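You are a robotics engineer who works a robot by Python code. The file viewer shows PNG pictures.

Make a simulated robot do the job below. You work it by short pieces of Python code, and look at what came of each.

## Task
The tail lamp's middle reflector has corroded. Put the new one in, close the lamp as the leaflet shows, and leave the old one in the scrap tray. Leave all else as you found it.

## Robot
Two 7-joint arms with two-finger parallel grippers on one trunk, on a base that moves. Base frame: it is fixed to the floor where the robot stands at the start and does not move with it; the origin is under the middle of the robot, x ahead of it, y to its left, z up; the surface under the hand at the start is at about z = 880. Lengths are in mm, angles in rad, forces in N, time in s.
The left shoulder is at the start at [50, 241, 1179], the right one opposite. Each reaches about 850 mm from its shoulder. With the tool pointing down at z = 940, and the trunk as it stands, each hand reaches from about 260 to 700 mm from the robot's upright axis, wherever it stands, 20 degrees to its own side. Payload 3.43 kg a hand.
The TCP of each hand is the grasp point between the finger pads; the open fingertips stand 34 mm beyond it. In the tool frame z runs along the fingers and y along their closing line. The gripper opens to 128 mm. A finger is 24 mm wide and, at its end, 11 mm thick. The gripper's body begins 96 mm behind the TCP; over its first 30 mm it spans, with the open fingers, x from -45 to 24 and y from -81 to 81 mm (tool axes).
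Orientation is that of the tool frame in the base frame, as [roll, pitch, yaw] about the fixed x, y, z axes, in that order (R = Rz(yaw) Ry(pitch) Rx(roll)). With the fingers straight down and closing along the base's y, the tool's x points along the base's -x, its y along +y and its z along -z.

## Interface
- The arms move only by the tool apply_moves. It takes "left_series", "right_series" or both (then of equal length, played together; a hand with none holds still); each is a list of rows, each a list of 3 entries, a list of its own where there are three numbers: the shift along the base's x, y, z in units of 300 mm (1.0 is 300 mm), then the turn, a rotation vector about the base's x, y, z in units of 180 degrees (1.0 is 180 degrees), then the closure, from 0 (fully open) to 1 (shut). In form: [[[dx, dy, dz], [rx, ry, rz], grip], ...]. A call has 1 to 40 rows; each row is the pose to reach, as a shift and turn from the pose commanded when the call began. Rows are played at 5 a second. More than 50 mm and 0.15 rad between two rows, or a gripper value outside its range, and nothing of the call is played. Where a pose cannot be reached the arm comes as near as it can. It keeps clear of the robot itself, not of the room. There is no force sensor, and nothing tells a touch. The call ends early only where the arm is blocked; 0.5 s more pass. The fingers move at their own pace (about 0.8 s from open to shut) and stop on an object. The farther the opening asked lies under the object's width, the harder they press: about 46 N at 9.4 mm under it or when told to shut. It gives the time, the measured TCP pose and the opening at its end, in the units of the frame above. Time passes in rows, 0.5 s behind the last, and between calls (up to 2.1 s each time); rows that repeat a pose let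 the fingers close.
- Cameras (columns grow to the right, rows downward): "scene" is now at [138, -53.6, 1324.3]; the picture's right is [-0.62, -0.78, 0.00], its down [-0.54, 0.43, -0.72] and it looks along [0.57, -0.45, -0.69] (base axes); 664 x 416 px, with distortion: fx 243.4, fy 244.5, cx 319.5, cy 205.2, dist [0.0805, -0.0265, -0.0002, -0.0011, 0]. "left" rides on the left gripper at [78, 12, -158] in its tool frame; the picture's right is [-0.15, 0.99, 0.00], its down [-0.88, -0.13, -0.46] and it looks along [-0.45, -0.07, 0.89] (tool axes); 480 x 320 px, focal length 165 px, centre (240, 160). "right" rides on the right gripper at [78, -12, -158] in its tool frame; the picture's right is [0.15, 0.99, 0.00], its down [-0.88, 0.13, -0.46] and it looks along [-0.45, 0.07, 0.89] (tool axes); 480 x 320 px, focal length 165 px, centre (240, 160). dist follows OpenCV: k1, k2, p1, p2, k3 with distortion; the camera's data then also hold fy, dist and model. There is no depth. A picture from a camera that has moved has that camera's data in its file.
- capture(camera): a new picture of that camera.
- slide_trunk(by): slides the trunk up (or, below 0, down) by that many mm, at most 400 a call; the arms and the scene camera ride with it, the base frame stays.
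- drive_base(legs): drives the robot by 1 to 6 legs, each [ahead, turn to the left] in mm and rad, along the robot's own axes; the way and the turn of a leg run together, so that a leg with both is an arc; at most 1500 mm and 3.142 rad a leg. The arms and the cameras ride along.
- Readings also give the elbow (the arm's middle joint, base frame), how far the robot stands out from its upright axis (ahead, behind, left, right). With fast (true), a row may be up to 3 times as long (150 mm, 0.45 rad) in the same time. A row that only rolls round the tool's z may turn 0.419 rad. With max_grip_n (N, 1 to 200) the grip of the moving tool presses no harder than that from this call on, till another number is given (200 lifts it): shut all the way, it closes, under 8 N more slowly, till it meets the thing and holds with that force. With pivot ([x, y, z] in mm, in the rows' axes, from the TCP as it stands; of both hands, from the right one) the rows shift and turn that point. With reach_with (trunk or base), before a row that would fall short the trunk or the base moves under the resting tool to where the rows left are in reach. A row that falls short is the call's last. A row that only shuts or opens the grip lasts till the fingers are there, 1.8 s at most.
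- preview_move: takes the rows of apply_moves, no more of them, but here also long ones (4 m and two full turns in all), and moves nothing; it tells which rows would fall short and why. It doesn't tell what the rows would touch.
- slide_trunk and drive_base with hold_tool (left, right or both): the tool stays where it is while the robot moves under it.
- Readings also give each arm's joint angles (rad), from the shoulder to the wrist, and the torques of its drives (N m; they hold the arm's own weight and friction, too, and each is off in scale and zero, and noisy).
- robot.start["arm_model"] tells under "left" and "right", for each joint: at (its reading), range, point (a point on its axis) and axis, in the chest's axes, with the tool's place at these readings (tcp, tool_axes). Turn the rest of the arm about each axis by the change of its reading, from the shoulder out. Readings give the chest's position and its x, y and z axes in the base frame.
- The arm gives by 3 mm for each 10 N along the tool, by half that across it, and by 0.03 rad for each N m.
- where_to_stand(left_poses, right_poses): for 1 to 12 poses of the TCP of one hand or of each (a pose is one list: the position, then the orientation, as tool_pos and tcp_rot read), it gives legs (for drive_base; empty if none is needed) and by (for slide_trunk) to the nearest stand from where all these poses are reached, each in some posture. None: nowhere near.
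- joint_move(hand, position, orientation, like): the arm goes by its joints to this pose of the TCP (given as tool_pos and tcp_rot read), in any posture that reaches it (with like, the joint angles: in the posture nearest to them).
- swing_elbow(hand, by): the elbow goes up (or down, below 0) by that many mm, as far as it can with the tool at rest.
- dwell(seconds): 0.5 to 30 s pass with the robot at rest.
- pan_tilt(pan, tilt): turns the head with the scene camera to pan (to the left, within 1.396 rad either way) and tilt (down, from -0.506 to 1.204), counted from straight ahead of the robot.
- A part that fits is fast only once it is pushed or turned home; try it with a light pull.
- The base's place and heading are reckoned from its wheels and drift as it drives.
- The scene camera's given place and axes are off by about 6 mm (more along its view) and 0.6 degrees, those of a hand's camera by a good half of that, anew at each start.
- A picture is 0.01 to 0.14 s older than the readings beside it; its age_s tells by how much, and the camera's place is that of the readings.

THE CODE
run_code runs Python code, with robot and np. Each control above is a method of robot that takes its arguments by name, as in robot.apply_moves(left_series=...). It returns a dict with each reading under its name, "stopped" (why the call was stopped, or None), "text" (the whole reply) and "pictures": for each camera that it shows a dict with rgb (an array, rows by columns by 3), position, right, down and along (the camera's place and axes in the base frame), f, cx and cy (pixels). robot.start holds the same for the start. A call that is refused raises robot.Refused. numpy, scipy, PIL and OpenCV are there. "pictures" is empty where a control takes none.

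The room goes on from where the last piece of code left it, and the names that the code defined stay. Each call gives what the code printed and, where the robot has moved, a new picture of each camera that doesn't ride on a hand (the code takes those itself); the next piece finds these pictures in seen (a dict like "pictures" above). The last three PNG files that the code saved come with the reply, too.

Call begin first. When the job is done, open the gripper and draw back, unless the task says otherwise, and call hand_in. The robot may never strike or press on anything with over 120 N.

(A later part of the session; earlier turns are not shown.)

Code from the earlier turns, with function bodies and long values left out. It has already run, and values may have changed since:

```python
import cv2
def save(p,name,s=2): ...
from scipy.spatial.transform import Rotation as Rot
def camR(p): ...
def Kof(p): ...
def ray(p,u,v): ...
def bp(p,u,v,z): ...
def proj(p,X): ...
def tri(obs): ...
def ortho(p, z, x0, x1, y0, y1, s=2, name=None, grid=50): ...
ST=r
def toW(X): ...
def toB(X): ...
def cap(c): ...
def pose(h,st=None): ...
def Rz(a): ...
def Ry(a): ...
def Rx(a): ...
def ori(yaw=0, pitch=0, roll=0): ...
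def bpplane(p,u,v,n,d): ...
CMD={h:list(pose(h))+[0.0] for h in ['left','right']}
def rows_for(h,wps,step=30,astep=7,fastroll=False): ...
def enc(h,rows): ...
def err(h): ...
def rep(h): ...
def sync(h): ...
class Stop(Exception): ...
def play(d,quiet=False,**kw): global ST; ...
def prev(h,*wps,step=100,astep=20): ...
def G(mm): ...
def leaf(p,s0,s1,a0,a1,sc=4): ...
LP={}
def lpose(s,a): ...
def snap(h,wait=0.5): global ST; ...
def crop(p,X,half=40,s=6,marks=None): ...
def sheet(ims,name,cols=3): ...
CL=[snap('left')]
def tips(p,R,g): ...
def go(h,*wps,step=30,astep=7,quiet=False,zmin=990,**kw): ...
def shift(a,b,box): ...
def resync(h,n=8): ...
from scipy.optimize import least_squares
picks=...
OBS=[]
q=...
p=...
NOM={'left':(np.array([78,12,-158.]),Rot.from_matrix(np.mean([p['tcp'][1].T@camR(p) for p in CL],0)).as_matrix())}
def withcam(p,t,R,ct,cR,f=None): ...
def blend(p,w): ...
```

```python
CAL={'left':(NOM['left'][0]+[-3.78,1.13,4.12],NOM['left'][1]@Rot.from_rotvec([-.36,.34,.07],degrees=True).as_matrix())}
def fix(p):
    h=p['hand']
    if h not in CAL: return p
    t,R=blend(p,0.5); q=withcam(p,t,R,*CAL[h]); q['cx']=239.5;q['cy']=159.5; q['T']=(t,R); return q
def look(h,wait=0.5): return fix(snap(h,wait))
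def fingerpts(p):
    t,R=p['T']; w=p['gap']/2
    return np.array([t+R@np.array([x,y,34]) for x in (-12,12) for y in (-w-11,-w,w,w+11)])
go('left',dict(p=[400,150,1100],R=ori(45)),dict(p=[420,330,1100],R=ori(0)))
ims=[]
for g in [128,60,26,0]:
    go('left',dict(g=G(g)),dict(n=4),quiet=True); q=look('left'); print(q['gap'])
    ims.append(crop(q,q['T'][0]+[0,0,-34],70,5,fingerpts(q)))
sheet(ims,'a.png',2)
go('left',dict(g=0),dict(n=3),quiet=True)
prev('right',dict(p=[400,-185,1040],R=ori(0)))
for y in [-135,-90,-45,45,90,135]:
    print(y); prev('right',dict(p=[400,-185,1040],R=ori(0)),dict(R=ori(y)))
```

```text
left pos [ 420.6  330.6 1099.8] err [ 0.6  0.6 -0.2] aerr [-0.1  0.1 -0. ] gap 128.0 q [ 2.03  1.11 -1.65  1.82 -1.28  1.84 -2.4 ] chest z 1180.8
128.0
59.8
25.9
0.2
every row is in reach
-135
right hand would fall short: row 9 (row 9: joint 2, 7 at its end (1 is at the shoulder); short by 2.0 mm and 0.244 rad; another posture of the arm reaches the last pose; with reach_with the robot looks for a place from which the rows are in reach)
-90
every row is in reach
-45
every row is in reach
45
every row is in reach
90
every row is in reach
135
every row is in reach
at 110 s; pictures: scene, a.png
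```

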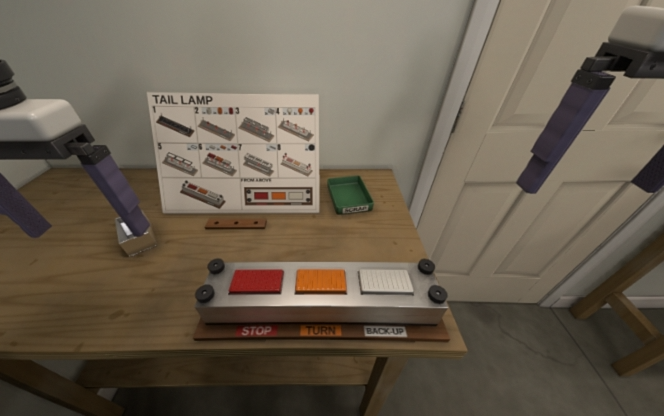

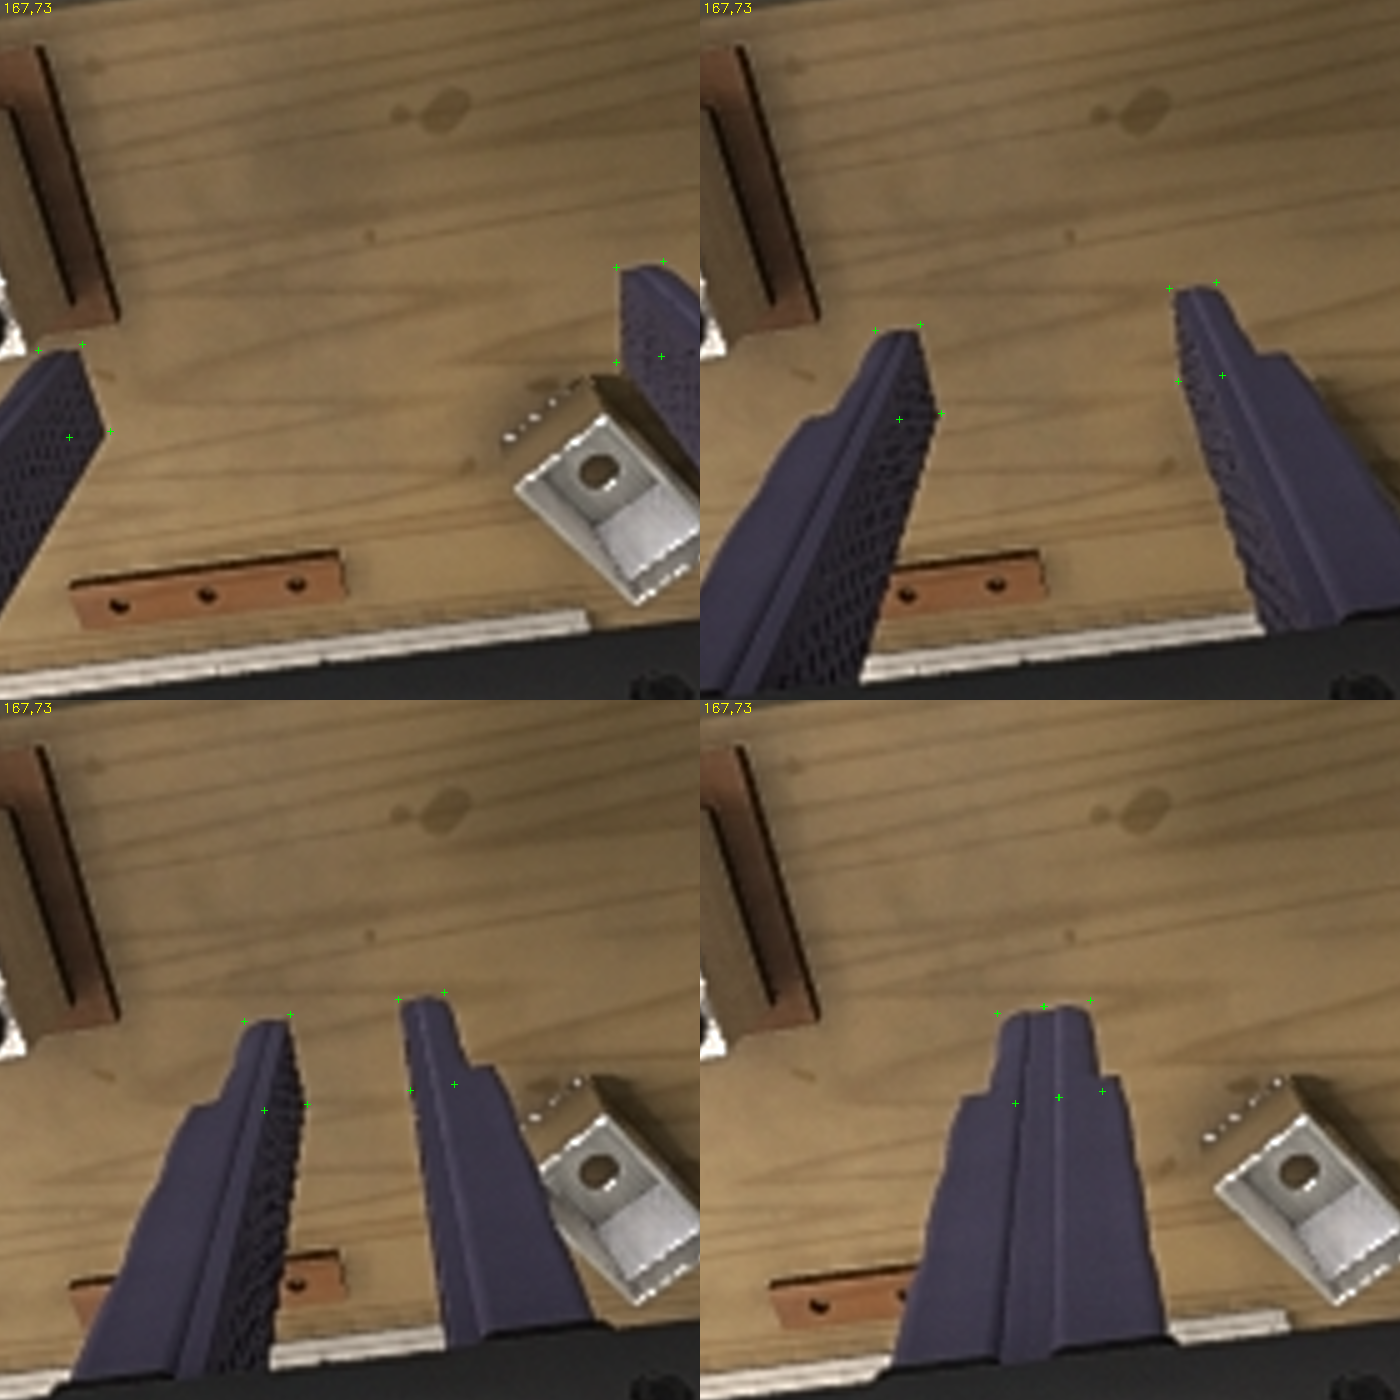

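```python
resync('right',6)
CR=[]
for pp,R in [([420,-185,1070],ori(0)),([400,-185,1040],ori(-45)),([400,-185,1040],ori(-90)),([400,-250,1060],ori(-90,25)),([400,-140,1060],ori(-90,-25)),([400,-185,1120],ori(-45)),([400,-185,1040],ori(0)),([460,-185,1040],ori(0,30)),([400,-185,1060],ori(0)),([400,-185,1040],ori(45)),([400,-185,1040],ori(90)),([400,-185,1040],ori(135))]:
    go('right',dict(p=pp,R=R),astep=8); CR.append(snap('right'))
sheet([crop(p,[403,-187,971],45,4) for p in CR],'a.png',4)
```

```text
resync [0.82 0.57 0.48] [0.28 0.42 0.8 ] [ 0.    0.   -0.06] [0.   0.   0.06]
right pos [ 421.4 -183.8 1069.9] err [ 1.4  1.2 -0.1] aerr [0. 0. 0.] gap 128.0 q [-0.75  2.48  0.95  1.88  2.16 -1.36  0.96] chest z 1178.9
right pos [ 401.9 -185.2 1039. ] err [ 1.9 -0.2 -1. ] aerr [-0.1 -0.1 -0.4] gap 128.0 q [-0.77  2.45  0.93  2.    2.09 -1.29  1.83] chest z 1179.1
right pos [ 402.1 -185.1 1038.9] err [ 2.1 -0.1 -1.1] aerr [-0.1  0.1 -0.1] gap 128.0 q [-0.74  2.48  0.88  2.    2.13 -1.26  2.59] chest z 1178.8
right pos [ 401.  -250.3 1059.5] err [ 1.  -0.3 -0.5] aerr [-0.   0.   0.1] gap 128.0 q [-0.78  2.56  0.95  1.98  1.94 -1.63  2.69] chest z 1178.8
right pos [ 400.3 -140.4 1059.7] err [ 0.3 -0.4 -0.3] aerr [-0.2 -0.1  0.1] gap 128.0 q [-0.86  2.23  1.03  2.02  2.24 -1.09  2.46] chest z 1180.8
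right pos [ 400.7 -185.1 1119.8] err [ 0.7 -0.1 -0.2] aerr [0.2 0.1 0.2] gap 128.0 q [-0.76  2.42  1.14  1.88  2.18 -1.55  1.8 ] chest z 1177.9
right pos [ 400.1 -184.6 1039.4] err [ 0.1  0.4 -0.6] aerr [0.1 0.  0.5] gap 128.0 q [-0.96  2.37  1.17  2.    1.97 -1.44  1.11] chest z 1179.5
right pos [ 460.4 -184.3 1039. ] err [ 0.4  0.7 -1. ] aerr [-0.2 -0.1  0.1] gap 128.0 q [-0.9   2.32  1.06  2.25  1.39 -1.2   1.43] chest z 1179.5
right pos [ 400.1 -184.4 1059.5] err [ 0.1  0.6 -0.5] aerr [0.1 0.1 0.2] gap 128.0 q [-0.89  2.38  1.15  1.98  2.04 -1.46  1.08] chest z 1178.8
right pos [ 400.3 -183.9 1037.8] err [ 0.3  1.1 -2.2] aerr [0.1 0.1 0.5] gap 128.0 q [-0.95  2.37  1.15  2.    1.98 -1.43  0.32] chest z 1180.2
right pos [ 400.4 -184.4 1037.9] err [ 0.4  0.6 -2.1] aerr [ 0.2 -0.1 -0. ] gap 128.0 q [-0.92  2.38  1.12  2.    2.   -1.41 -0.47] chest z 1177.8
right pos [ 400.5 -184.  1037.5] err [ 0.5  1.  -2.5] aerr [-0.   0.   0.1] gap 128.0 q [-0.94  2.38  1.14  2.    1.98 -1.42 -1.25] chest z 1178.0
at 139 s; pictures: scene, a.png
```

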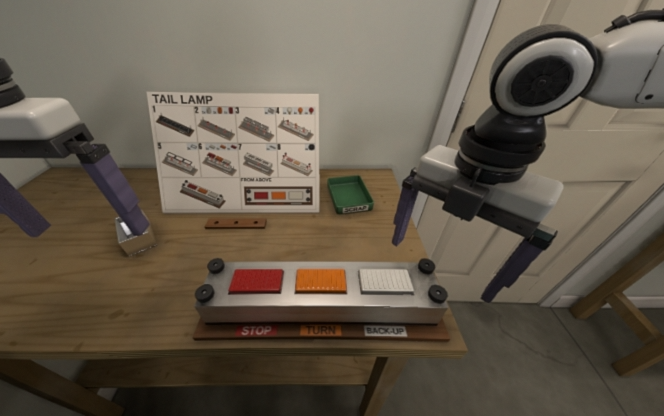

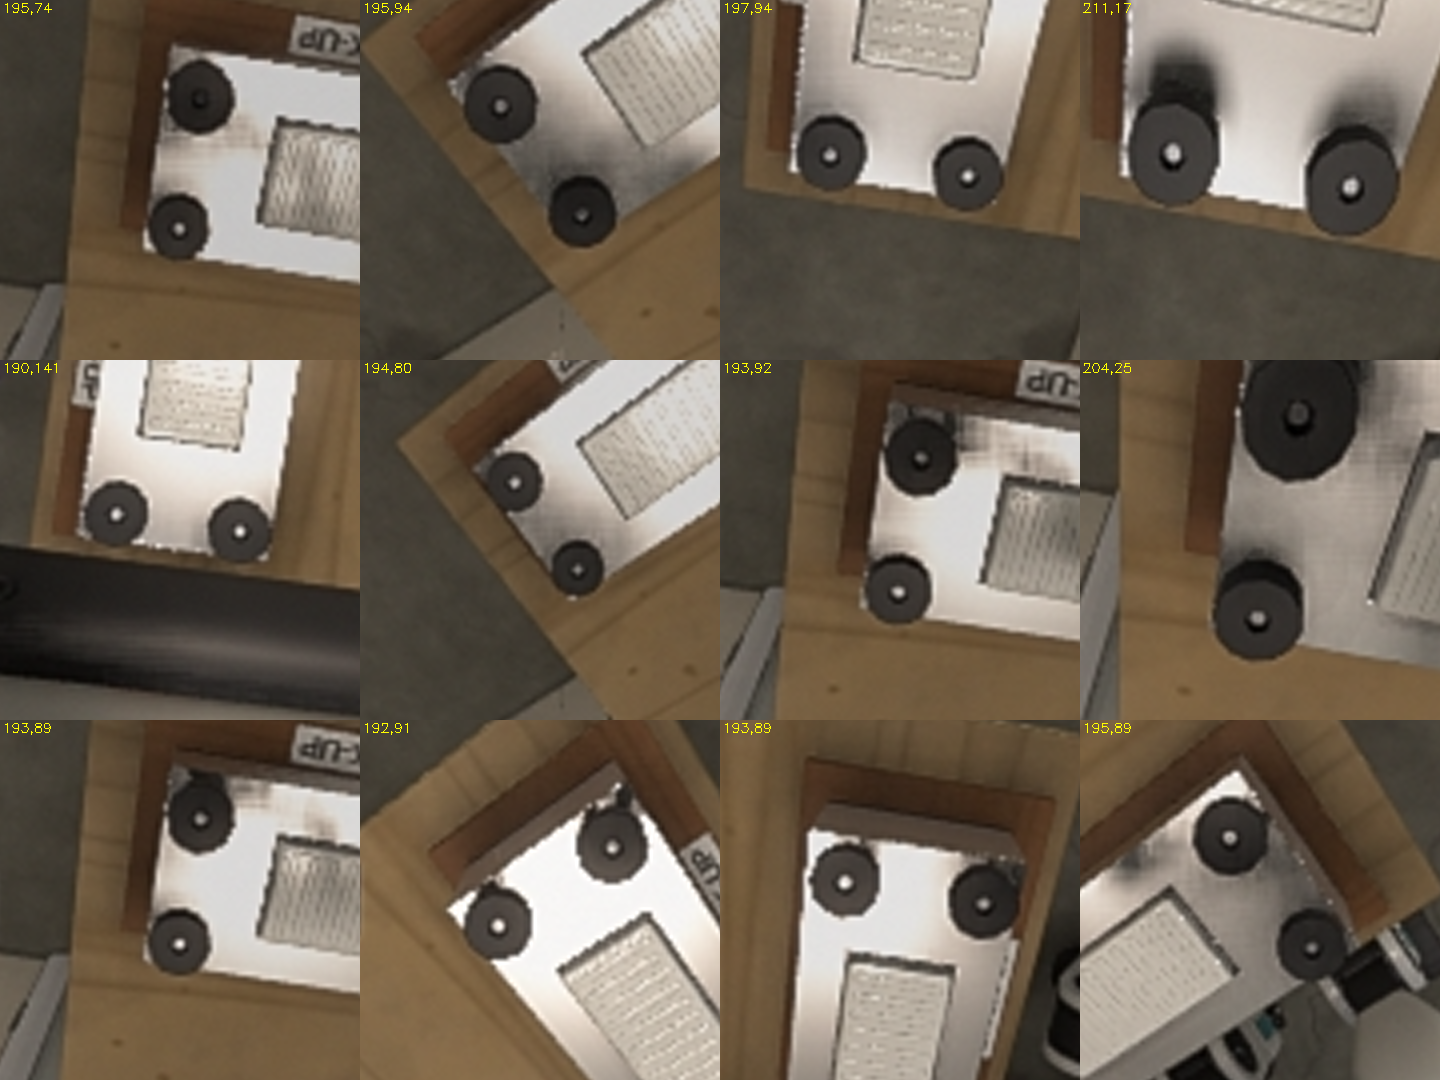

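```python
picks={0:[(200,98),(179,229)],1:[(500,106),(582,215)],2:[(830,156),(968,177)],3:[(1173,156),(1351,189)],4:[(116,514),(240,532)],5:[(515,483),(578,570)],6:[(921,459),(898,593)],7:[(1298,418),(1258,622)],8:[(200,820),(179,945)],9:[(612,848),(498,927)],10:[(984,904),(845,883)],11:[(1312,948),(1230,838)]}
OBR=[]
for k,v in picks.items():
    uv=proj(CR[k],[403,-187,971])[0]; u0,v0=int(round(uv[0]))-45,int(round(uv[1]))-45
    for j,q in enumerate(v):
        if q: OBR.append((k,j,u0+(q[0]%360-1.5)/4,v0+(q[1]%360-1.5)/4))
NOM['right']=(np.array([78,-12,-158.]),Rot.from_matrix(np.mean([p['tcp'][1].T@camR(p) for p in CR],0)).as_matrix())
for w in [1,0,.5]:
    def res(x):
        ct=NOM['right'][0]+x[:3]; cR=NOM['right'][1]@Rot.from_rotvec(x[3:6],degrees=True).as_matrix(); X=x[6:12].reshape(2,3); o=[]
        for k,j,u,v in OBR:
            p=CR[k]; t,R=blend(p,w)
            o+=list(proj(withcam(p,t,R,ct,cR),X[j])[0]-0.5-[u,v])
        return np.r_[o,x[:3]/3*0.5,x[3:6]/0.35*0.5]
    s=least_squares(res,np.r_[np.zeros(6),375,-178,972,428,-178,972]); print(w,np.round(s.x,2).tolist(),np.sqrt(np.mean(s.fun[:-6]**2)))
CAL['right']=(NOM['right'][0]+s.x[:3],NOM['right'][1]@Rot.from_rotvec(s.x[3:6],degrees=True).as_matrix())
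np.set_printoptions(suppress=True,precision=2,linewidth=150)
def px(pl,k,X,half,s,q,cell=None):
    cell=cell or 2*half*s
    uv=proj(pl[k],X)[0]; u0,v0=int(round(uv[0]))-half,int(round(uv[1]))-half
    return (fix(pl[k]),u0+(q[0]%cell-(s-1)/2)/s,v0+(q[1]%cell-(s-1)/2)/s)
f_=lambda k,q: px(CR,k,[403,-187,971],45,4,q)
print('cover corner back right',tri([f_(0,(143,248)),f_(7,(1211,640)),f_(9,(446,911)),f_(10,(808,828)),f_(11,(1239,769))]))
print('board front right',tri([f_(1,(415,39)),f_(5,(446,437)),f_(2,(768,149)),f_(10,(1055,798))]))
print('table corner',tri([f_(1,(361,41)),f_(5,(396,442)),f_(2,(744,187))]))
print('knot',tri([f_(0,(114,345)),f_(1,(645,313)),f_(5,(634,672)),f_(6,(833,689)),f_(7,(1184,690)),f_(8,(118,1043))]))
go('right',dict(p=[400,-185,1060],R=ori(60)),dict(R=ori(0)),dict(p=[440,-150,1040],R=ori(0,20)),dict(g=G(26)),dict(n=4))
q=look('right'); 
sheet([crop(q,q['T'][0]+q['T'][1][:,2]*34,70,5,fingerpts(q))],'a.png',1)
```

```text
1 [-1.45, -1.82, -7.64, -0.23, -0.12, -0.66, 375.76, -187.54, 972.46, 426.99, -187.45, 972.96] 0.2853744465392532
0 [-3.87, -1.73, -7.42, -0.16, 0.05, -0.61, 375.72, -187.48, 978.43, 425.85, -187.48, 978.68] 0.2747092812974267
0.5 [-2.73, -1.78, -7.5, -0.19, -0.03, -0.63, 375.76, -187.51, 975.58, 426.4, -187.47, 975.96] 0.22077639321847417
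cover corner back right (array([ 441.9 , -201.23,  964.66]), [array([-0.5,  0.7]), array([-0.6, -1.1]), array([0. , 0.1]), array([0.2, 0.5]), array([-0.5,  0.3])])
board front right (array([ 342.04, -215.77,  896.43]), [array([-0. ,  0.2]), array([-0.4, -0.5]), array([0.3, 0.2]), array([-0.4,  0.3])])
table corner (array([ 328.23, -242.52,  881.09]), [array([-0.6,  0.9]), array([ 0.3, -0.5]), array([ 0. , -0.3])])
knot (array([ 532.22, -210.64,  884.37]), [array([-0.1,  0.2]), array([0.2, 0.2]), array([-0.1, -0.7]), array([-0.1,  0.2]), array([ 0.1, -0. ]), array([-0.4,  0.1])])
right pos [ 440.  -149.8 1038.9] err [ 0.   0.2 -1.1] aerr [-0.1 -0.1  0.2] gap 26.2 q [-0.77  2.51  0.96  2.14  1.72 -1.11  1.36] chest z 1177.8
at 147 s; pictures: scene, a.png
```

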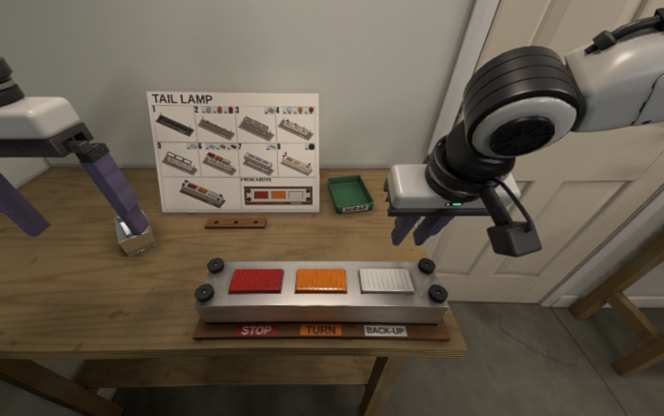

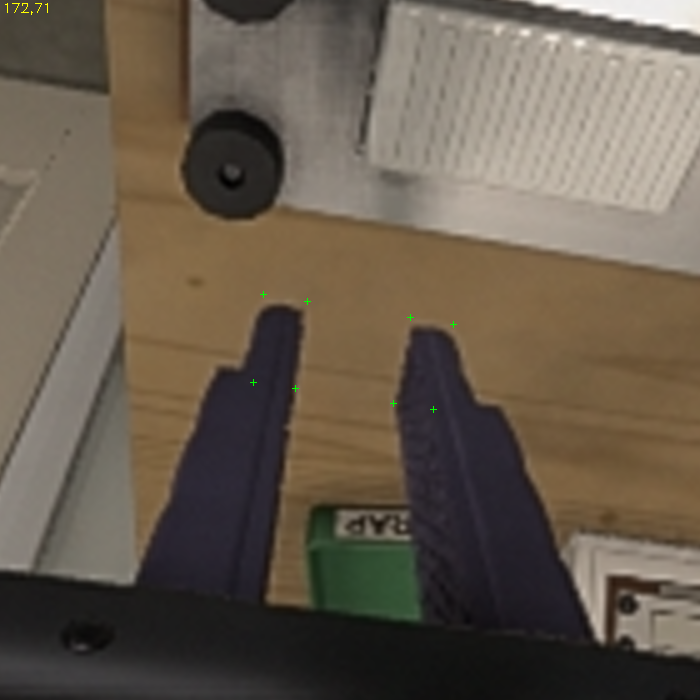

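```python
def rawcrop(p,u0,v0,w,h,s):
    M=np.array([[s,0,-u0*s+(s-1)/2],[0,s,-v0*s+(s-1)/2]],float)
    return cv2.warpAffine(p['rgb'],M,(w*s,h*s),flags=cv2.INTER_CUBIC)
# fingertips over bright backgrounds
a=LP[190,110]; 
ims=[rawcrop(a,165,130,40,40,10),rawcrop(a,275,115,40,40,10),rawcrop(CR[2],165,115,40,40,10),rawcrop(CR[9],275,130,40,40,10),rawcrop(CR[9],165,115,40,40,10),rawcrop(CR[1],275,130,40,40,10)]
ims=[np.clip((i/255.)**0.6*255,0,255).astype(np.uint8) for i in ims]
sheet(ims,'a.png',2)
for pp in [fix(CL[2]),fix(CR[9])]: print(proj(pp,fingerpts(pp)))
```

```text
[[180.41 159.91]
 [188.75 158.78]
 [289.75 145.06]
 [298.81 143.83]
 [174.3  142.58]
 [183.08 141.33]
 [289.62 126.11]
 [299.2  124.74]]
[[182.85 141.26]
 [191.46 142.53]
 [287.41 156.66]
 [295.31 157.82]
 [182.87 123.04]
 [191.94 124.44]
 [292.81 140.03]
 [301.1  141.31]]
at 147 s; pictures: a.png
```

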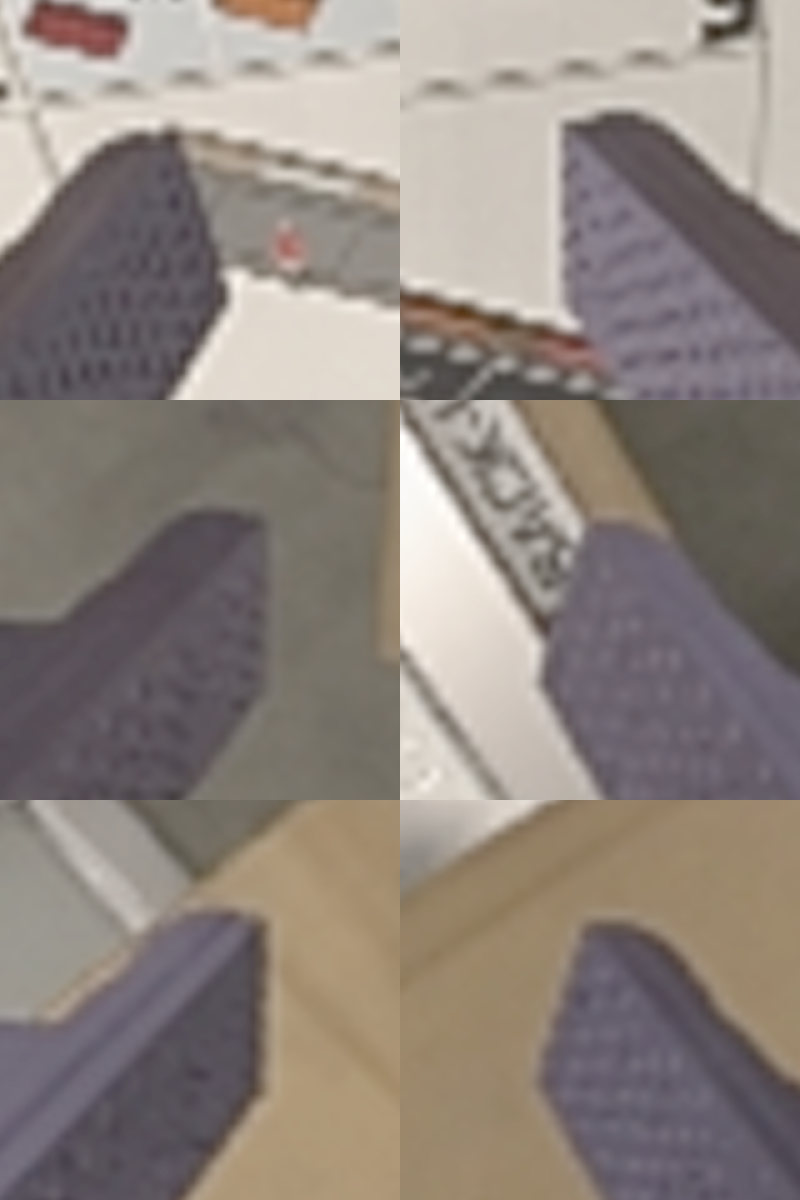

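```python
FT={'left':[(1,-1,182.55,142.65),(-1,-1,187.45,159.15),(1,1,290.75,126.85),(-1,1,290.85,144.05)],'right':[(1,-1,191.25,126.15),(-1,-1,191.05,143.55),(1,1,293.15,141.85),(-1,1,288.35,157.85)]}
def res(x):
    o=[];z=x[20];a=x[21];b=x[22]
    for i,(h,pl,ob) in enumerate([('left',CL,OBS),('right',CR,OBR)]):
        y=x[10*i:10*i+10]
        ct=NOM[h][0]+y[:3]; cR=NOM[h][1]@Rot.from_rotvec(y[3:6],degrees=True).as_matrix(); X=np.c_[y[6:10].reshape(2,2),[z+x[23]*(i-.5)]*2]
        for k,j,u,v in ob:
            t,R=blend(pl[k],.5); o+=list(proj(withcam(pl[k],t,R,ct,cR),X[j])[0]-0.5-[u,v])
        for sx,sy,u,v in FT[h]:
            o+=list(1.5*(proj(withcam(pl[0],np.zeros(3),np.eye(3),ct,cR),[sx*a,sy*64,b])[0]-0.5-[u,v]))
        o+=list(y[:3]/3*.3)+list(y[3:6]/.35*.3)
    return np.r_[o,(b-34)*.6,x[23]*.3]
s=least_squares(res,np.r_[np.zeros(6),375,185,428,185,np.zeros(6),375,-187,428,-187,972,11.5,34,0]); print(s.x[:10],s.x[10:20],s.x[20:],np.sqrt(np.mean(s.fun**2)))
for i,h in enumerate(['left','right']):
    y=s.x[10*i:10*i+10]; CAL[h]=(NOM[h][0]+y[:3],NOM[h][1]@Rot.from_rotvec(y[3:6],degrees=True).as_matrix())
NUT={'LF':s.x[6:8].copy(),'LB':s.x[8:10].copy(),'RF':s.x[16:18].copy(),'RB':s.x[18:20].copy()}; ZN=s.x[20]
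print('cover corner back right',tri([f_(0,(143,248)),f_(7,(1211,640)),f_(9,(446,911)),f_(10,(808,828)),f_(11,(1239,769))]))
print('board front right',tri([f_(1,(415,39)),f_(5,(446,437)),f_(2,(768,149)),f_(10,(1055,798))]))
print('table corner',tri([f_(1,(361,41)),f_(5,(396,442)),f_(2,(744,187))]))
print('knot',tri([f_(0,(114,345)),f_(1,(645,313)),f_(5,(634,672)),f_(6,(833,689)),f_(7,(1184,690)),f_(8,(118,1043))]))
def circ(c,r,z,n=12): 
    a=np.arange(n)*2*np.pi/n; return np.c_[c[0]+r*np.cos(a),c[1]+r*np.sin(a),np.full(n,z)]
ims=[]
for pp,n in [(fix(CL[9]),'LB'),(fix(CL[12]),'LF'),(fix(CL[15]),'LB'),(fix(CR[7]),'RB'),(fix(CR[3]),'RF'),(fix(CR[6]),'RF')]:
    ims.append(crop(pp,[*NUT[n],ZN-5],22,10,np.r_[circ(NUT[n],13,ZN),circ(NUT[n],13,ZN-12)]))
sheet([np.clip((i/255.)**0.6*255,0,255).astype(np.uint8) for i in ims],'a.png',3)
```

```text
[ -4.63  -0.08   4.49  -0.21   0.59   0.2  377.3  185.21 428.79 185.04] [  -0.95   -1.7    -6.8    -0.43   -0.12   -0.69  375.55 -187.57  426.71 -187.53] [972.39  11.18  31.88   1.76] 0.3316983882282831
cover corner back right (array([ 442.29, -201.44,  962.38]), [array([-0.5,  0.8]), array([-0.6, -1.3]), array([-0. ,  0.1]), array([0.3, 0.6]), array([-0.4,  0.4])])
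board front right (array([ 341.72, -216.09,  894.41]), [array([0. , 0.2]), array([-0.4, -0.6]), array([0.4, 0.2]), array([-0.3,  0.2])])
table corner (array([ 327.84, -242.92,  879.59]), [array([-0.6,  0.9]), array([ 0.3, -0.6]), array([ 0.1, -0.3])])
knot (array([ 532.56, -210.91,  883.43]), [array([-0.1,  0.2]), array([0.2, 0.3]), array([-0.1, -0.7]), array([-0.1,  0.2]), array([ 0.1, -0. ]), array([-0.4,  0.1])])
at 147 s; pictures: a.png
```

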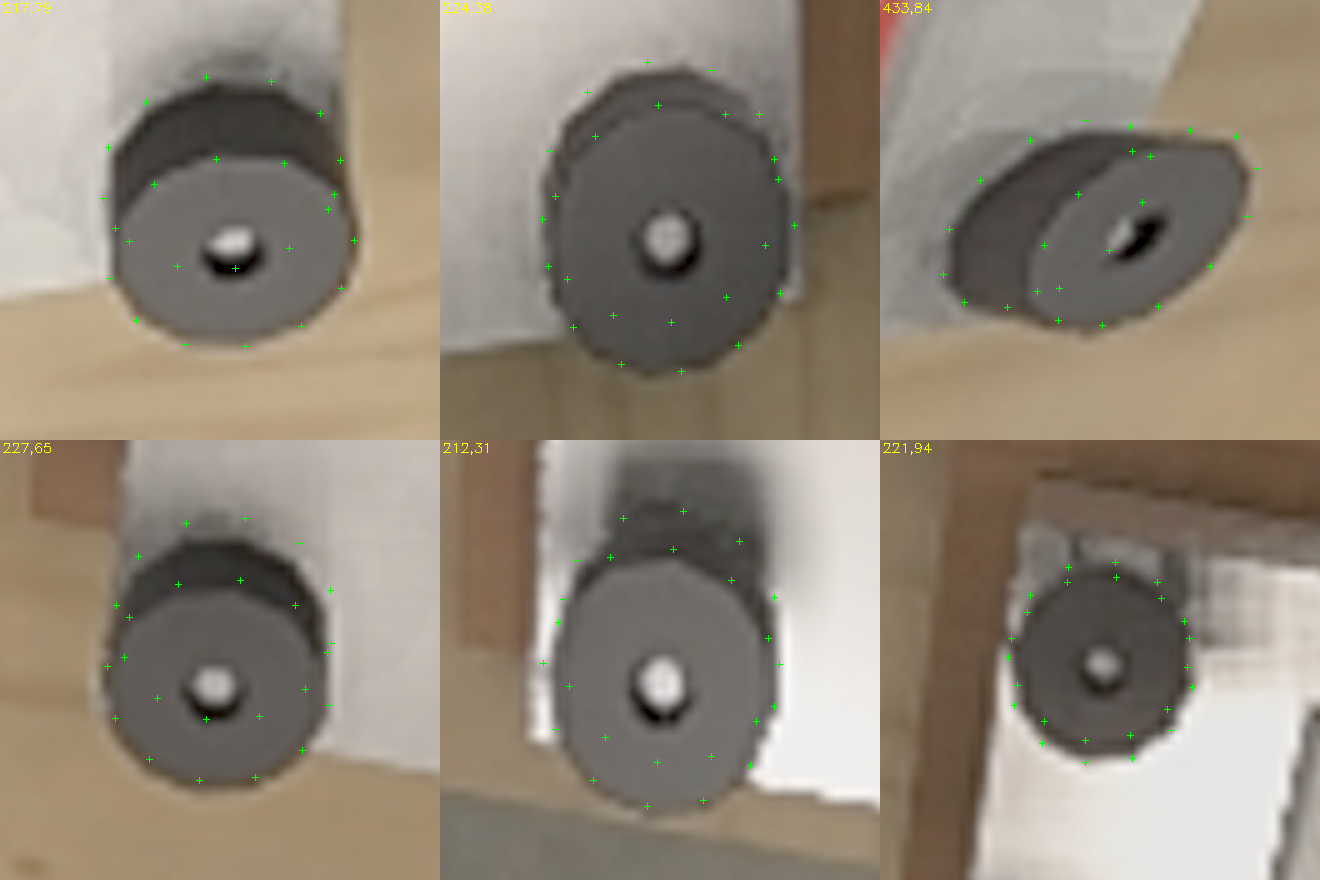

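```python
AM=robot.start['arm_model']
def jac(h,st=None):
    st=st or ST; m=AM[h]; q=np.array(st[h+'_joint angles']); R=np.eye(3); t=np.zeros(3); ax=[];pt=[]
    for i in range(7):
        a=R@np.array(m['axis'][i]); p=R@np.array(m['point'][i])+t; ax.append(a); pt.append(p)
        Ri=Rot.from_rotvec(a*(q[i]-m['at'][i])).as_matrix(); R=Ri@R; t=Ri@(t-p)+p
    tcp=R@np.array(m['tcp'])+t
    return np.array([np.r_[np.cross(a,(tcp-p)/1000),a] for a,p in zip(ax,pt)]),tcp
def tq(h): return np.array(ST[h+'_joint torques'])
def force(h,t0):
    J,_=jac(h); return np.linalg.lstsq(J[:,:3],tq(h)-t0,rcond=None)[0]  # force that the hand puts on the room
go('right',dict(p=[400,-260,1100],R=ori(0)),quiet=True)
go('left',dict(p=[*NUT['LF'],1040],R=ori(0),g=G(38)))
q=look('left'); a=crop(q,[*NUT['LF'],ZN],35,8,circ(NUT['LF'],13,ZN))
go('left',dict(p=[*NUT['LF'],1010]),dict(p=[*NUT['LF'],998.5],step=5),zmin=964)
q=look('left'); b=crop(q,[*NUT['LF'],ZN],35,8,circ(NUT['LF'],13,ZN))
sheet([a,b],'a.png',2)
```

```text
left pos [ 375.9  186.7 1040.2] err [-1.4  1.5  0.2] aerr [-0.  -0.2  0.1] gap 38.0 q [ 1.96  0.85 -1.69  2.09 -1.26  1.6  -1.91] chest z 1180.8
left pos [376.6 184.7 998.7] err [-0.7 -0.5  0.2] aerr [-0.1 -0.1 -0. ] gap 38.0 q [ 1.87  0.86 -1.73  2.13 -1.37  1.53 -1.89] chest z 1180.8
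at 152 s; pictures: scene, a.png
```

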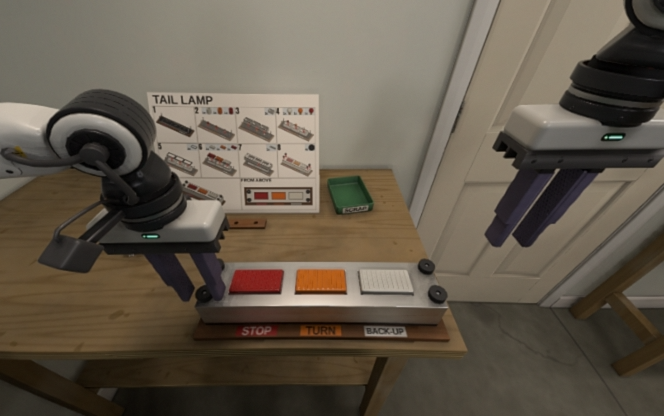

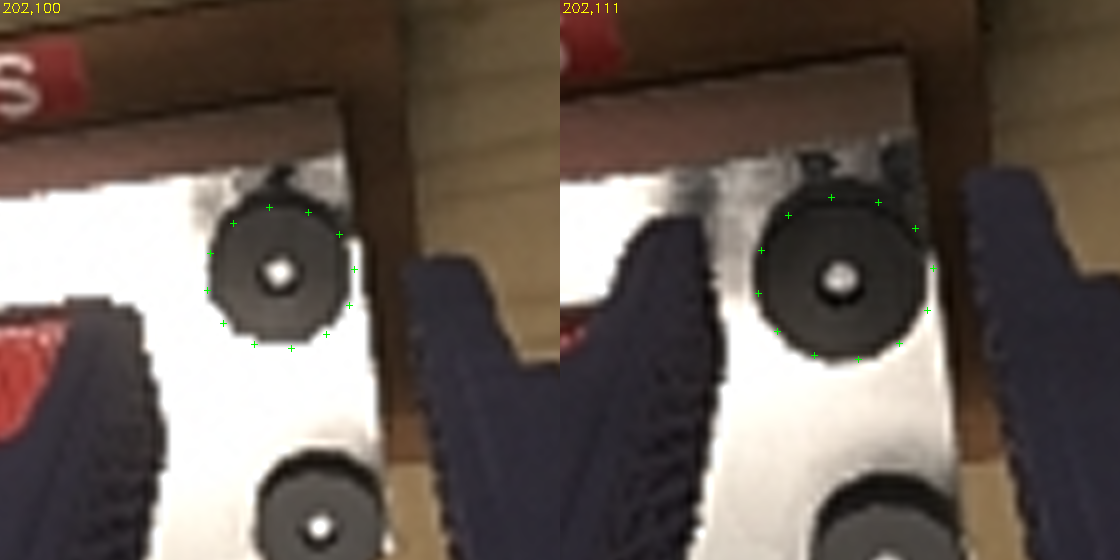

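```python
def meantq(h,n=4):
    global ST
    T=[]
    for i in range(n): ST=robot.dwell(seconds=0.5); T.append(tq(h))
    return np.mean(T,0)
t0=meantq('left'); print(t0)
go('left',dict(g=1),dict(n=6),max_grip_n=20)
t1=meantq('left'); print(t1,force('left',t0))
ims=[]
q=look('left'); ims.append(crop(q,[*NUT['LF'],ZN],35,6))
for i in range(3):
    go('left',dict(d=[0,0,1.3])); t=meantq('left',2); print(t-t1,force('left',t1))
    q=look('left'); ims.append(crop(q,[*NUT['LF'],ZN],35,6))
sheet(ims,'a.png',2)
```

```text
[10.69 -1.15  4.7  -1.53  0.09  0.08 -0.12]
left pos [376.6 184.4 998.8] err [-0.7 -0.8  0.3] aerr [-0.3 -0.2  0.1] gap 25.0 q [ 1.87  0.87 -1.73  2.13 -1.37  1.52 -1.89] chest z 1180.8
[10.8  -0.39  4.19 -1.67 -0.14  0.68 -0.18] [-0.19  2.8   0.26]
left pos [376.6 184.4 998.8] err [-0.7 -0.8 -1. ] aerr [-0.3 -0.2  0.2] gap 25.0 q [ 1.87  0.86 -1.73  2.13 -1.37  1.53 -1.89] chest z 1180.8
[ 0.82 -0.72  1.15 -0.03  0.14 -0.46  0.01] [ 0.18 -2.82  2.52]
left pos [376.7 184.4 998.8] err [-0.6 -0.8 -2.3] aerr [-0.3 -0.1  0.2] gap 25.0 q [ 1.87  0.86 -1.73  2.13 -1.36  1.53 -1.89] chest z 1180.8
[ 1.76 -0.14  2.25 -0.39  0.06 -0.56 -0.02] [ 0.66 -2.23  5.74]
left pos [376.7 184.4 998.8] err [-0.6 -0.8 -3.6] aerr [-0.3 -0.1  0.2] gap 25.0 q [ 1.87  0.86 -1.73  2.13 -1.36  1.53 -1.89] chest z 1180.8
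[ 2.95 -0.56  3.   -0.8  -0.08 -0.49 -0.02] [ 1.16 -2.26  8.71]
at 165 s; pictures: scene, a.png
```

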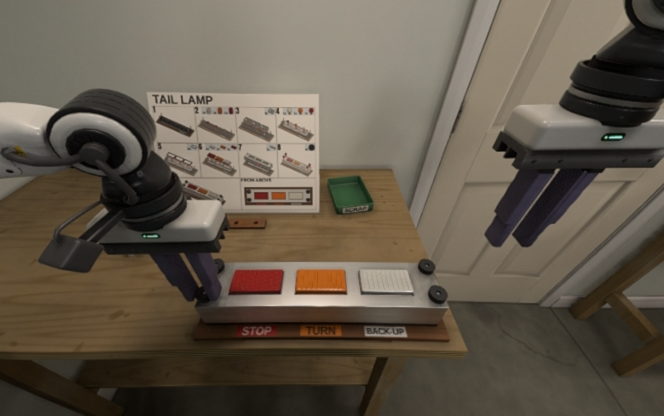

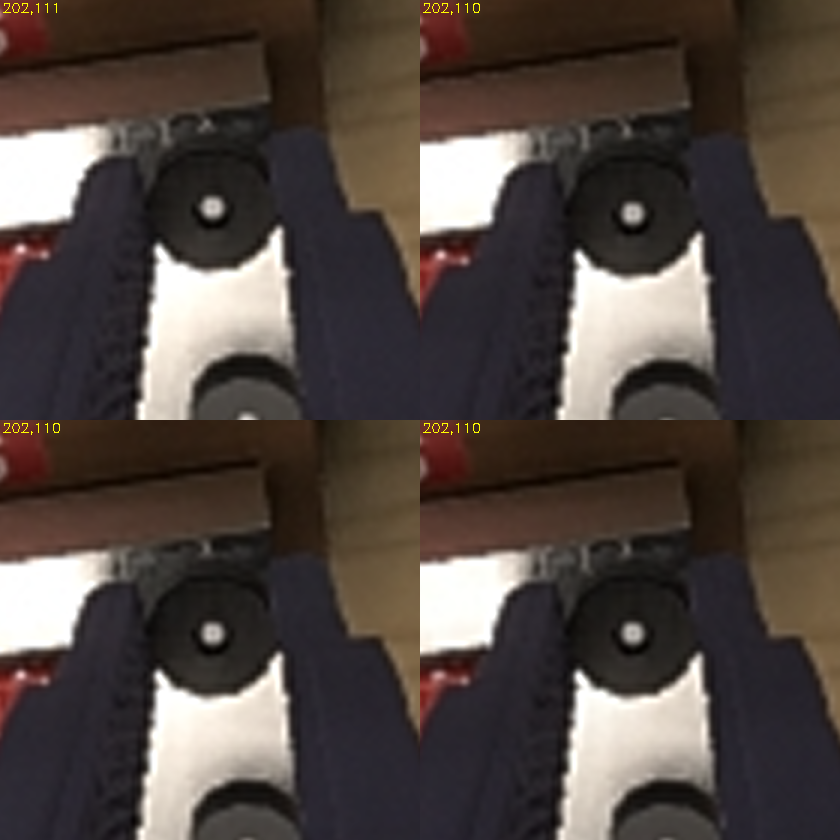

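```python
go('left',dict(d=[0,0,-2.0]))
ims=[]
for yaw in [5,10,20,40,60,90]:
    go('left',dict(R=ori(yaw)),astep=5); print('   ',yaw,'tq7',tq('left')[6],'F',force('left',t1))
    q=look('left',0); ims.append(crop(q,[*NUT['LF'],ZN],30,7))
sheet([np.clip((i/255.)**0.6*255,0,255).astype(np.uint8) for i in ims],'a.png',3)
```

```text
Traceback (most recent call last):
  File "code22", line 2, in <module>
    go('left',dict(d=[0,0,-2.0]))
    ~~^^^^^^^^^^^^^^^^^^^^^^^^^^^
  File "code12", line 9, in go
    if lo<zmin-0.01 and lo<lo0-0.3: raise ValueError(f'fingertip would reach z={lo:.1f} < {zmin}')
                                    ^^^^^^^^^^^^^^^^^^^^^^^^^^^^^^^^^^^^^^^^^^^^^^^^^^^^^^^^^^^^^^
ValueError: fingertip would reach z=966.4 < 990
at 165 s; pictures: none, as the robot has not moved
```

```python
go('left',dict(d=[0,0,-2.0]),zmin=962)
ims=[]
for yaw in [5,10,20,40,60,90]:
    go('left',dict(R=ori(yaw)),astep=5); print('   ',yaw,'tq7',tq('left')[6],'F',force('left',t1))
    q=look('left',0); ims.append(crop(q,[*NUT['LF'],ZN],30,7))
def gam(i): return np.clip((i/255.)**0.6*255,0,255).astype(np.uint8)
sheet([gam(i) for i in ims],'a.png',3)
```

```text
left pos [376.7 184.4 998.9] err [-0.6 -0.8 -1.5] aerr [-0.1  0.1  0.2] gap 24.8 q [ 1.87  0.86 -1.73  2.13 -1.36  1.53 -1.89] chest z 1180.9
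left pos [377.2 184.7 999.9] err [-0.1 -0.5 -0.5] aerr [-0.2  0.1 -0.2] gap 24.5 q [ 1.87  0.86 -1.73  2.13 -1.36  1.53 -1.81] chest z 1180.9
    5 tq7 -0.14 F [ 1.63 -0.05  3.66]
left pos [377.2 184.9 999.9] err [-0.1 -0.4 -0.5] aerr [-0.3  0.1 -0.4] gap 24.5 q [ 1.91  0.86 -1.76  2.12 -1.35  1.51 -1.74] chest z 1179.4
    10 tq7 0.04 F [1.88 0.53 4.17]
left pos [ 377.3  184.8 1000. ] err [-0.  -0.4 -0.4] aerr [-0.1  0.1 -0.1] gap 24.5 q [ 1.91  0.85 -1.76  2.12 -1.34  1.51 -1.55] chest z 1179.5
    20 tq7 -0.01 F [ 1.55 -1.93  2.87]
left pos [ 377.1  184.8 1000.1] err [-0.2 -0.4 -0.3] aerr [-0.1  0.1 -0. ] gap 24.5 q [ 1.92  0.86 -1.77  2.12 -1.34  1.51 -1.21] chest z 1179.5
    40 tq7 -0.01 F [ 0.57 -2.85  3.22]
left pos [ 377.1  184.8 1000.1] err [-0.2 -0.4 -0.3] aerr [-0.2  0.2  0. ] gap 24.5 q [ 1.95  0.85 -1.8   2.12 -1.33  1.49 -0.86] chest z 1179.1
    60 tq7 -0.01 F [ 0.85 -2.84  2.85]
left pos [ 377.   184.9 1000.2] err [-0.3 -0.3 -0.2] aerr [-0.2  0.1  0. ] gap 24.5 q [ 1.98  0.85 -1.84  2.12 -1.32  1.46 -0.34] chest z 1179.2
    90 tq7 -0.08 F [ 1.11 -2.53  2.59]
at 171 s; pictures: scene, a.png
```

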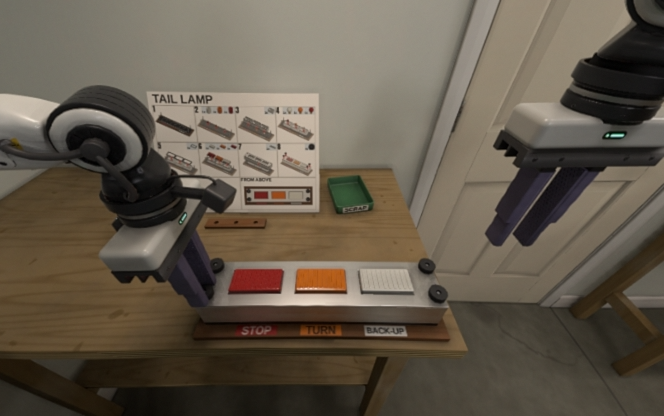

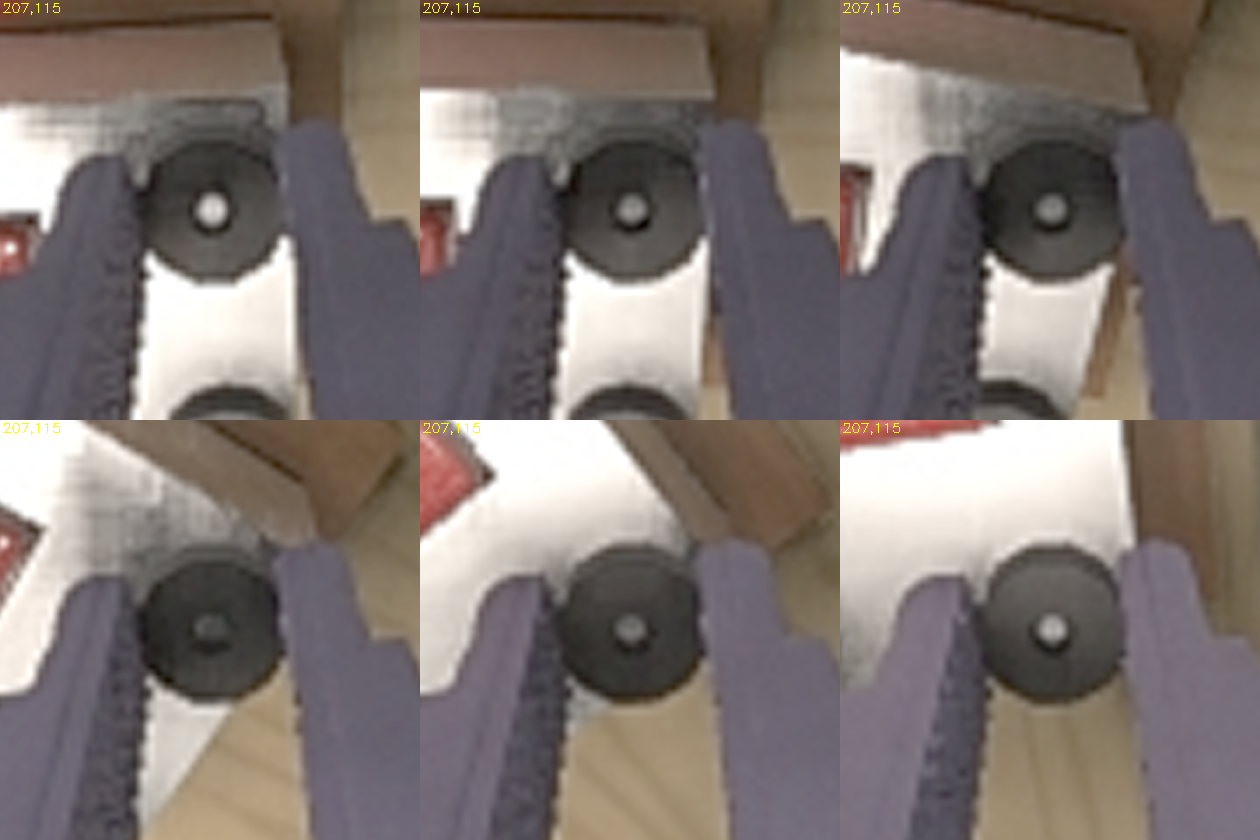

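```python
t2=meantq('left',2)
for i in range(3):
    go('left',dict(d=[0,0,1.3])); print('   F',force('left',t2))
q=look('left',0); sheet([gam(crop(q,[*NUT['LF'],ZN],30,10))],'a.png',1)
```

```text
left pos [ 377.1  184.9 1000.2] err [-0.2 -0.3 -1.5] aerr [-0.2  0.1  0.1] gap 24.5 q [ 1.98  0.85 -1.84  2.13 -1.32  1.46 -0.34] chest z 1179.1
   F [-1.16  1.35  4.78]
left pos [ 377.1  184.9 1000.2] err [-0.2 -0.3 -2.8] aerr [-0.2  0.1  0.1] gap 24.5 q [ 1.98  0.85 -1.84  2.13 -1.32  1.46 -0.34] chest z 1179.1
   F [-1.23  1.34  7.47]
left pos [ 377.1  184.9 1000.2] err [-0.2 -0.3 -4.1] aerr [-0.2  0.1  0.1] gap 24.5 q [ 1.98  0.85 -1.84  2.13 -1.32  1.46 -0.34] chest z 1179.1
   F [-0.73  0.96  9.69]
at 173 s; pictures: scene, a.png
```

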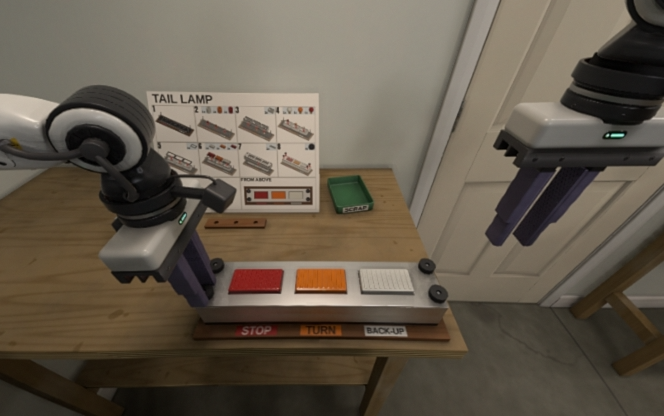

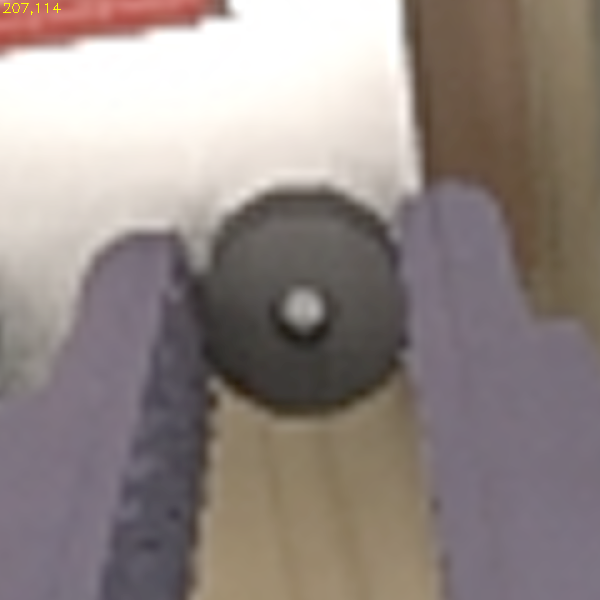

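```python
go('left',dict(d=[0,0,-2.6]),zmin=962)
ims=[]
for yaw in [135,180,225,270]:
    go('left',dict(R=ori(yaw)),astep=15); print('   ',yaw,'tq7',tq('left')[6],'F',force('left',t2))
    q=look('left',0); ims.append(crop(q,[*NUT['LF'],ZN],30,7))
for i in range(2):
    go('left',dict(d=[0,0,1.3])); print('   F',force('left',t2))
sheet([gam(i) for i in ims],'a.png',2)
```

```text
left pos [ 377.1  184.9 1000.2] err [-0.2 -0.3 -1.5] aerr [-0.2  0.1  0.1] gap 24.5 q [ 1.98  0.85 -1.84  2.12 -1.32  1.46 -0.34] chest z 1179.3
left pos [ 377.   184.8 1000.3] err [-0.3 -0.4 -1.4] aerr [-0.1  0.2 -0. ] gap 24.5 q [ 2.03  0.83 -1.89  2.12 -1.29  1.44  0.43] chest z 1177.6
    135 tq7 -0.09 F [0.01 0.46 4.2 ]
left pos [ 376.6  185.5 1000.4] err [-0.7  0.3 -1.3] aerr [-0.   0.2 -0.1] gap 24.5 q [ 2.07  0.82 -1.95  2.12 -1.28  1.4   1.21] chest z 1180.2
    180 tq7 -0.03 F [0.98 0.7  2.67]
left pos [ 376.6  185.4 1000.5] err [-0.7  0.2 -1.2] aerr [-0.2  0.2 -0.1] gap 24.5 q [ 2.14  0.8  -2.03  2.12 -1.25  1.35  1.98] chest z 1177.6
    225 tq7 -0.09 F [ 1.22 -0.42  2.  ]
left pos [ 376.6  185.2 1000.7] err [-0.7  0.  -1. ] aerr [ 0.1 -0.  -0. ] gap 24.5 q [ 2.21  0.78 -2.1   2.13 -1.22  1.3   2.75] chest z 1177.7
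    270 tq7 -0.06 F [ 2.68 -0.21 -1.98]
left pos [ 376.6  185.3 1000.7] err [-0.7  0.1 -2.3] aerr [-0.1  0.1  0.1] gap 24.5 q [ 2.21  0.78 -2.1   2.13 -1.22  1.3   2.75] chest z 1177.6
   F [0.87 3.63 5.58]
left pos [ 376.6  185.3 1000.7] err [-0.7  0.1 -3.6] aerr [-0.1  0.2  0.1] gap 24.5 q [ 2.21  0.78 -2.1   2.13 -1.22  1.3   2.75] chest z 1177.6
   F [ 0.36 -0.07  6.68]
at 178 s; pictures: scene, a.png
```

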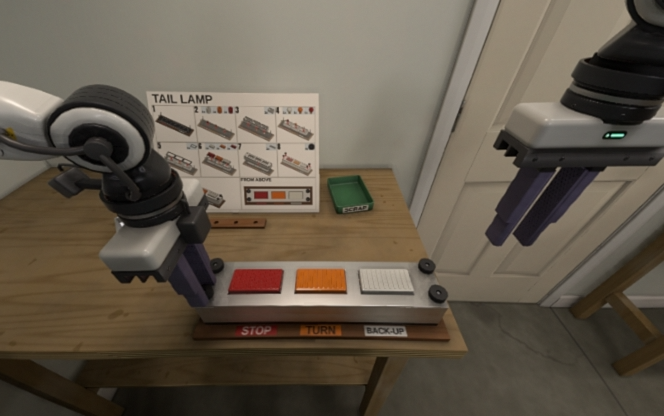

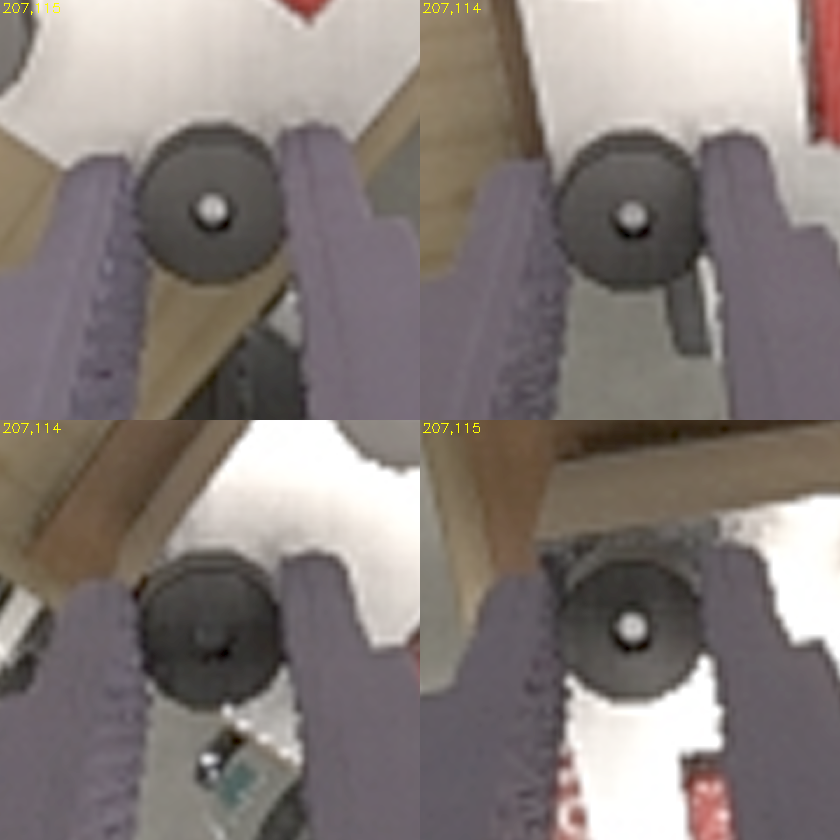

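```python
import time
YAW={'left':270,'right':0}
def turnw(h,y1,st=20):
    y0=YAW[h]; n=max(1,int(np.ceil(abs(y1-y0)/st-1e-9))); YAW[h]=y1
    return [dict(R=ori(y0+(y1-y0)*i/n),n=1) for i in range(1,n+1)]
TURN={'LF':270,'LB':0,'RF':0,'RB':0}
ZG=998.5
def unstroke(h,n,y0,y1):
    c=NUT[n]; z=ZG+TURN[n]/360
    go(h,dict(p=[*c,z]),dict(g=G(35)),dict(n=2),*turnw(h,y0),quiet=True,zmin=962)
    go(h,dict(g=1),dict(n=3),quiet=True,max_grip_n=20,zmin=962)
    z0=pose(h)[0][2]; g0=ST[h+'_finger_gap']
    go(h,dict(d=[0,0,1.5]),*turnw(h,y1),quiet=True,zmin=962); TURN[n]+=y1-y0
    z1=pose(h)[0][2]; t=tq(h)
    go(h,dict(d=[0,0,2.5]),quiet=True); z2=pose(h)[0][2]
    print(n,'turn',TURN[n],'gap',g0,ST[h+'_finger_gap'],'z',np.round([z,z0,z1,z2],1),'F',force(h,t),'tq7',t[6],'q',np.round(ST[h+'_joint angles'],2))
    return z2-z1>1.3
T0=time.time()
for i in range(3):
    free=unstroke('left','LF',-30,270)
    if free: break
print(time.time()-T0)
q=look('left',0); sheet([gam(crop(q,[*NUT['LF'],ZN],30,10))],'a.png',1)
```

```text
LF turn 570 gap 25.8 25.7 z [ 999.2  999.1 1000.2 1000.2] F [-0.36  1.39  5.72] tq7 -0.11 q [ 2.21  0.78 -2.1   2.13 -1.22  1.3   2.75]
LF turn 870 gap 26.0 25.9 z [1000.1 1002.6 1001.9 1001.9] F [-0.45  1.52  5.54] tq7 -0.08 q [ 2.21  0.78 -2.1   2.12 -1.21  1.31  2.74]
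LF turn 1170 gap 24.5 24.5 z [1000.9 1001.8 1003.4 1003.4] F [-1.11  2.57  9.43] tq7 -0.14 q [ 2.22  0.78 -2.11  2.13 -1.21  1.3   2.75]
28.8261878490448
at 210 s; pictures: scene, a.png
```

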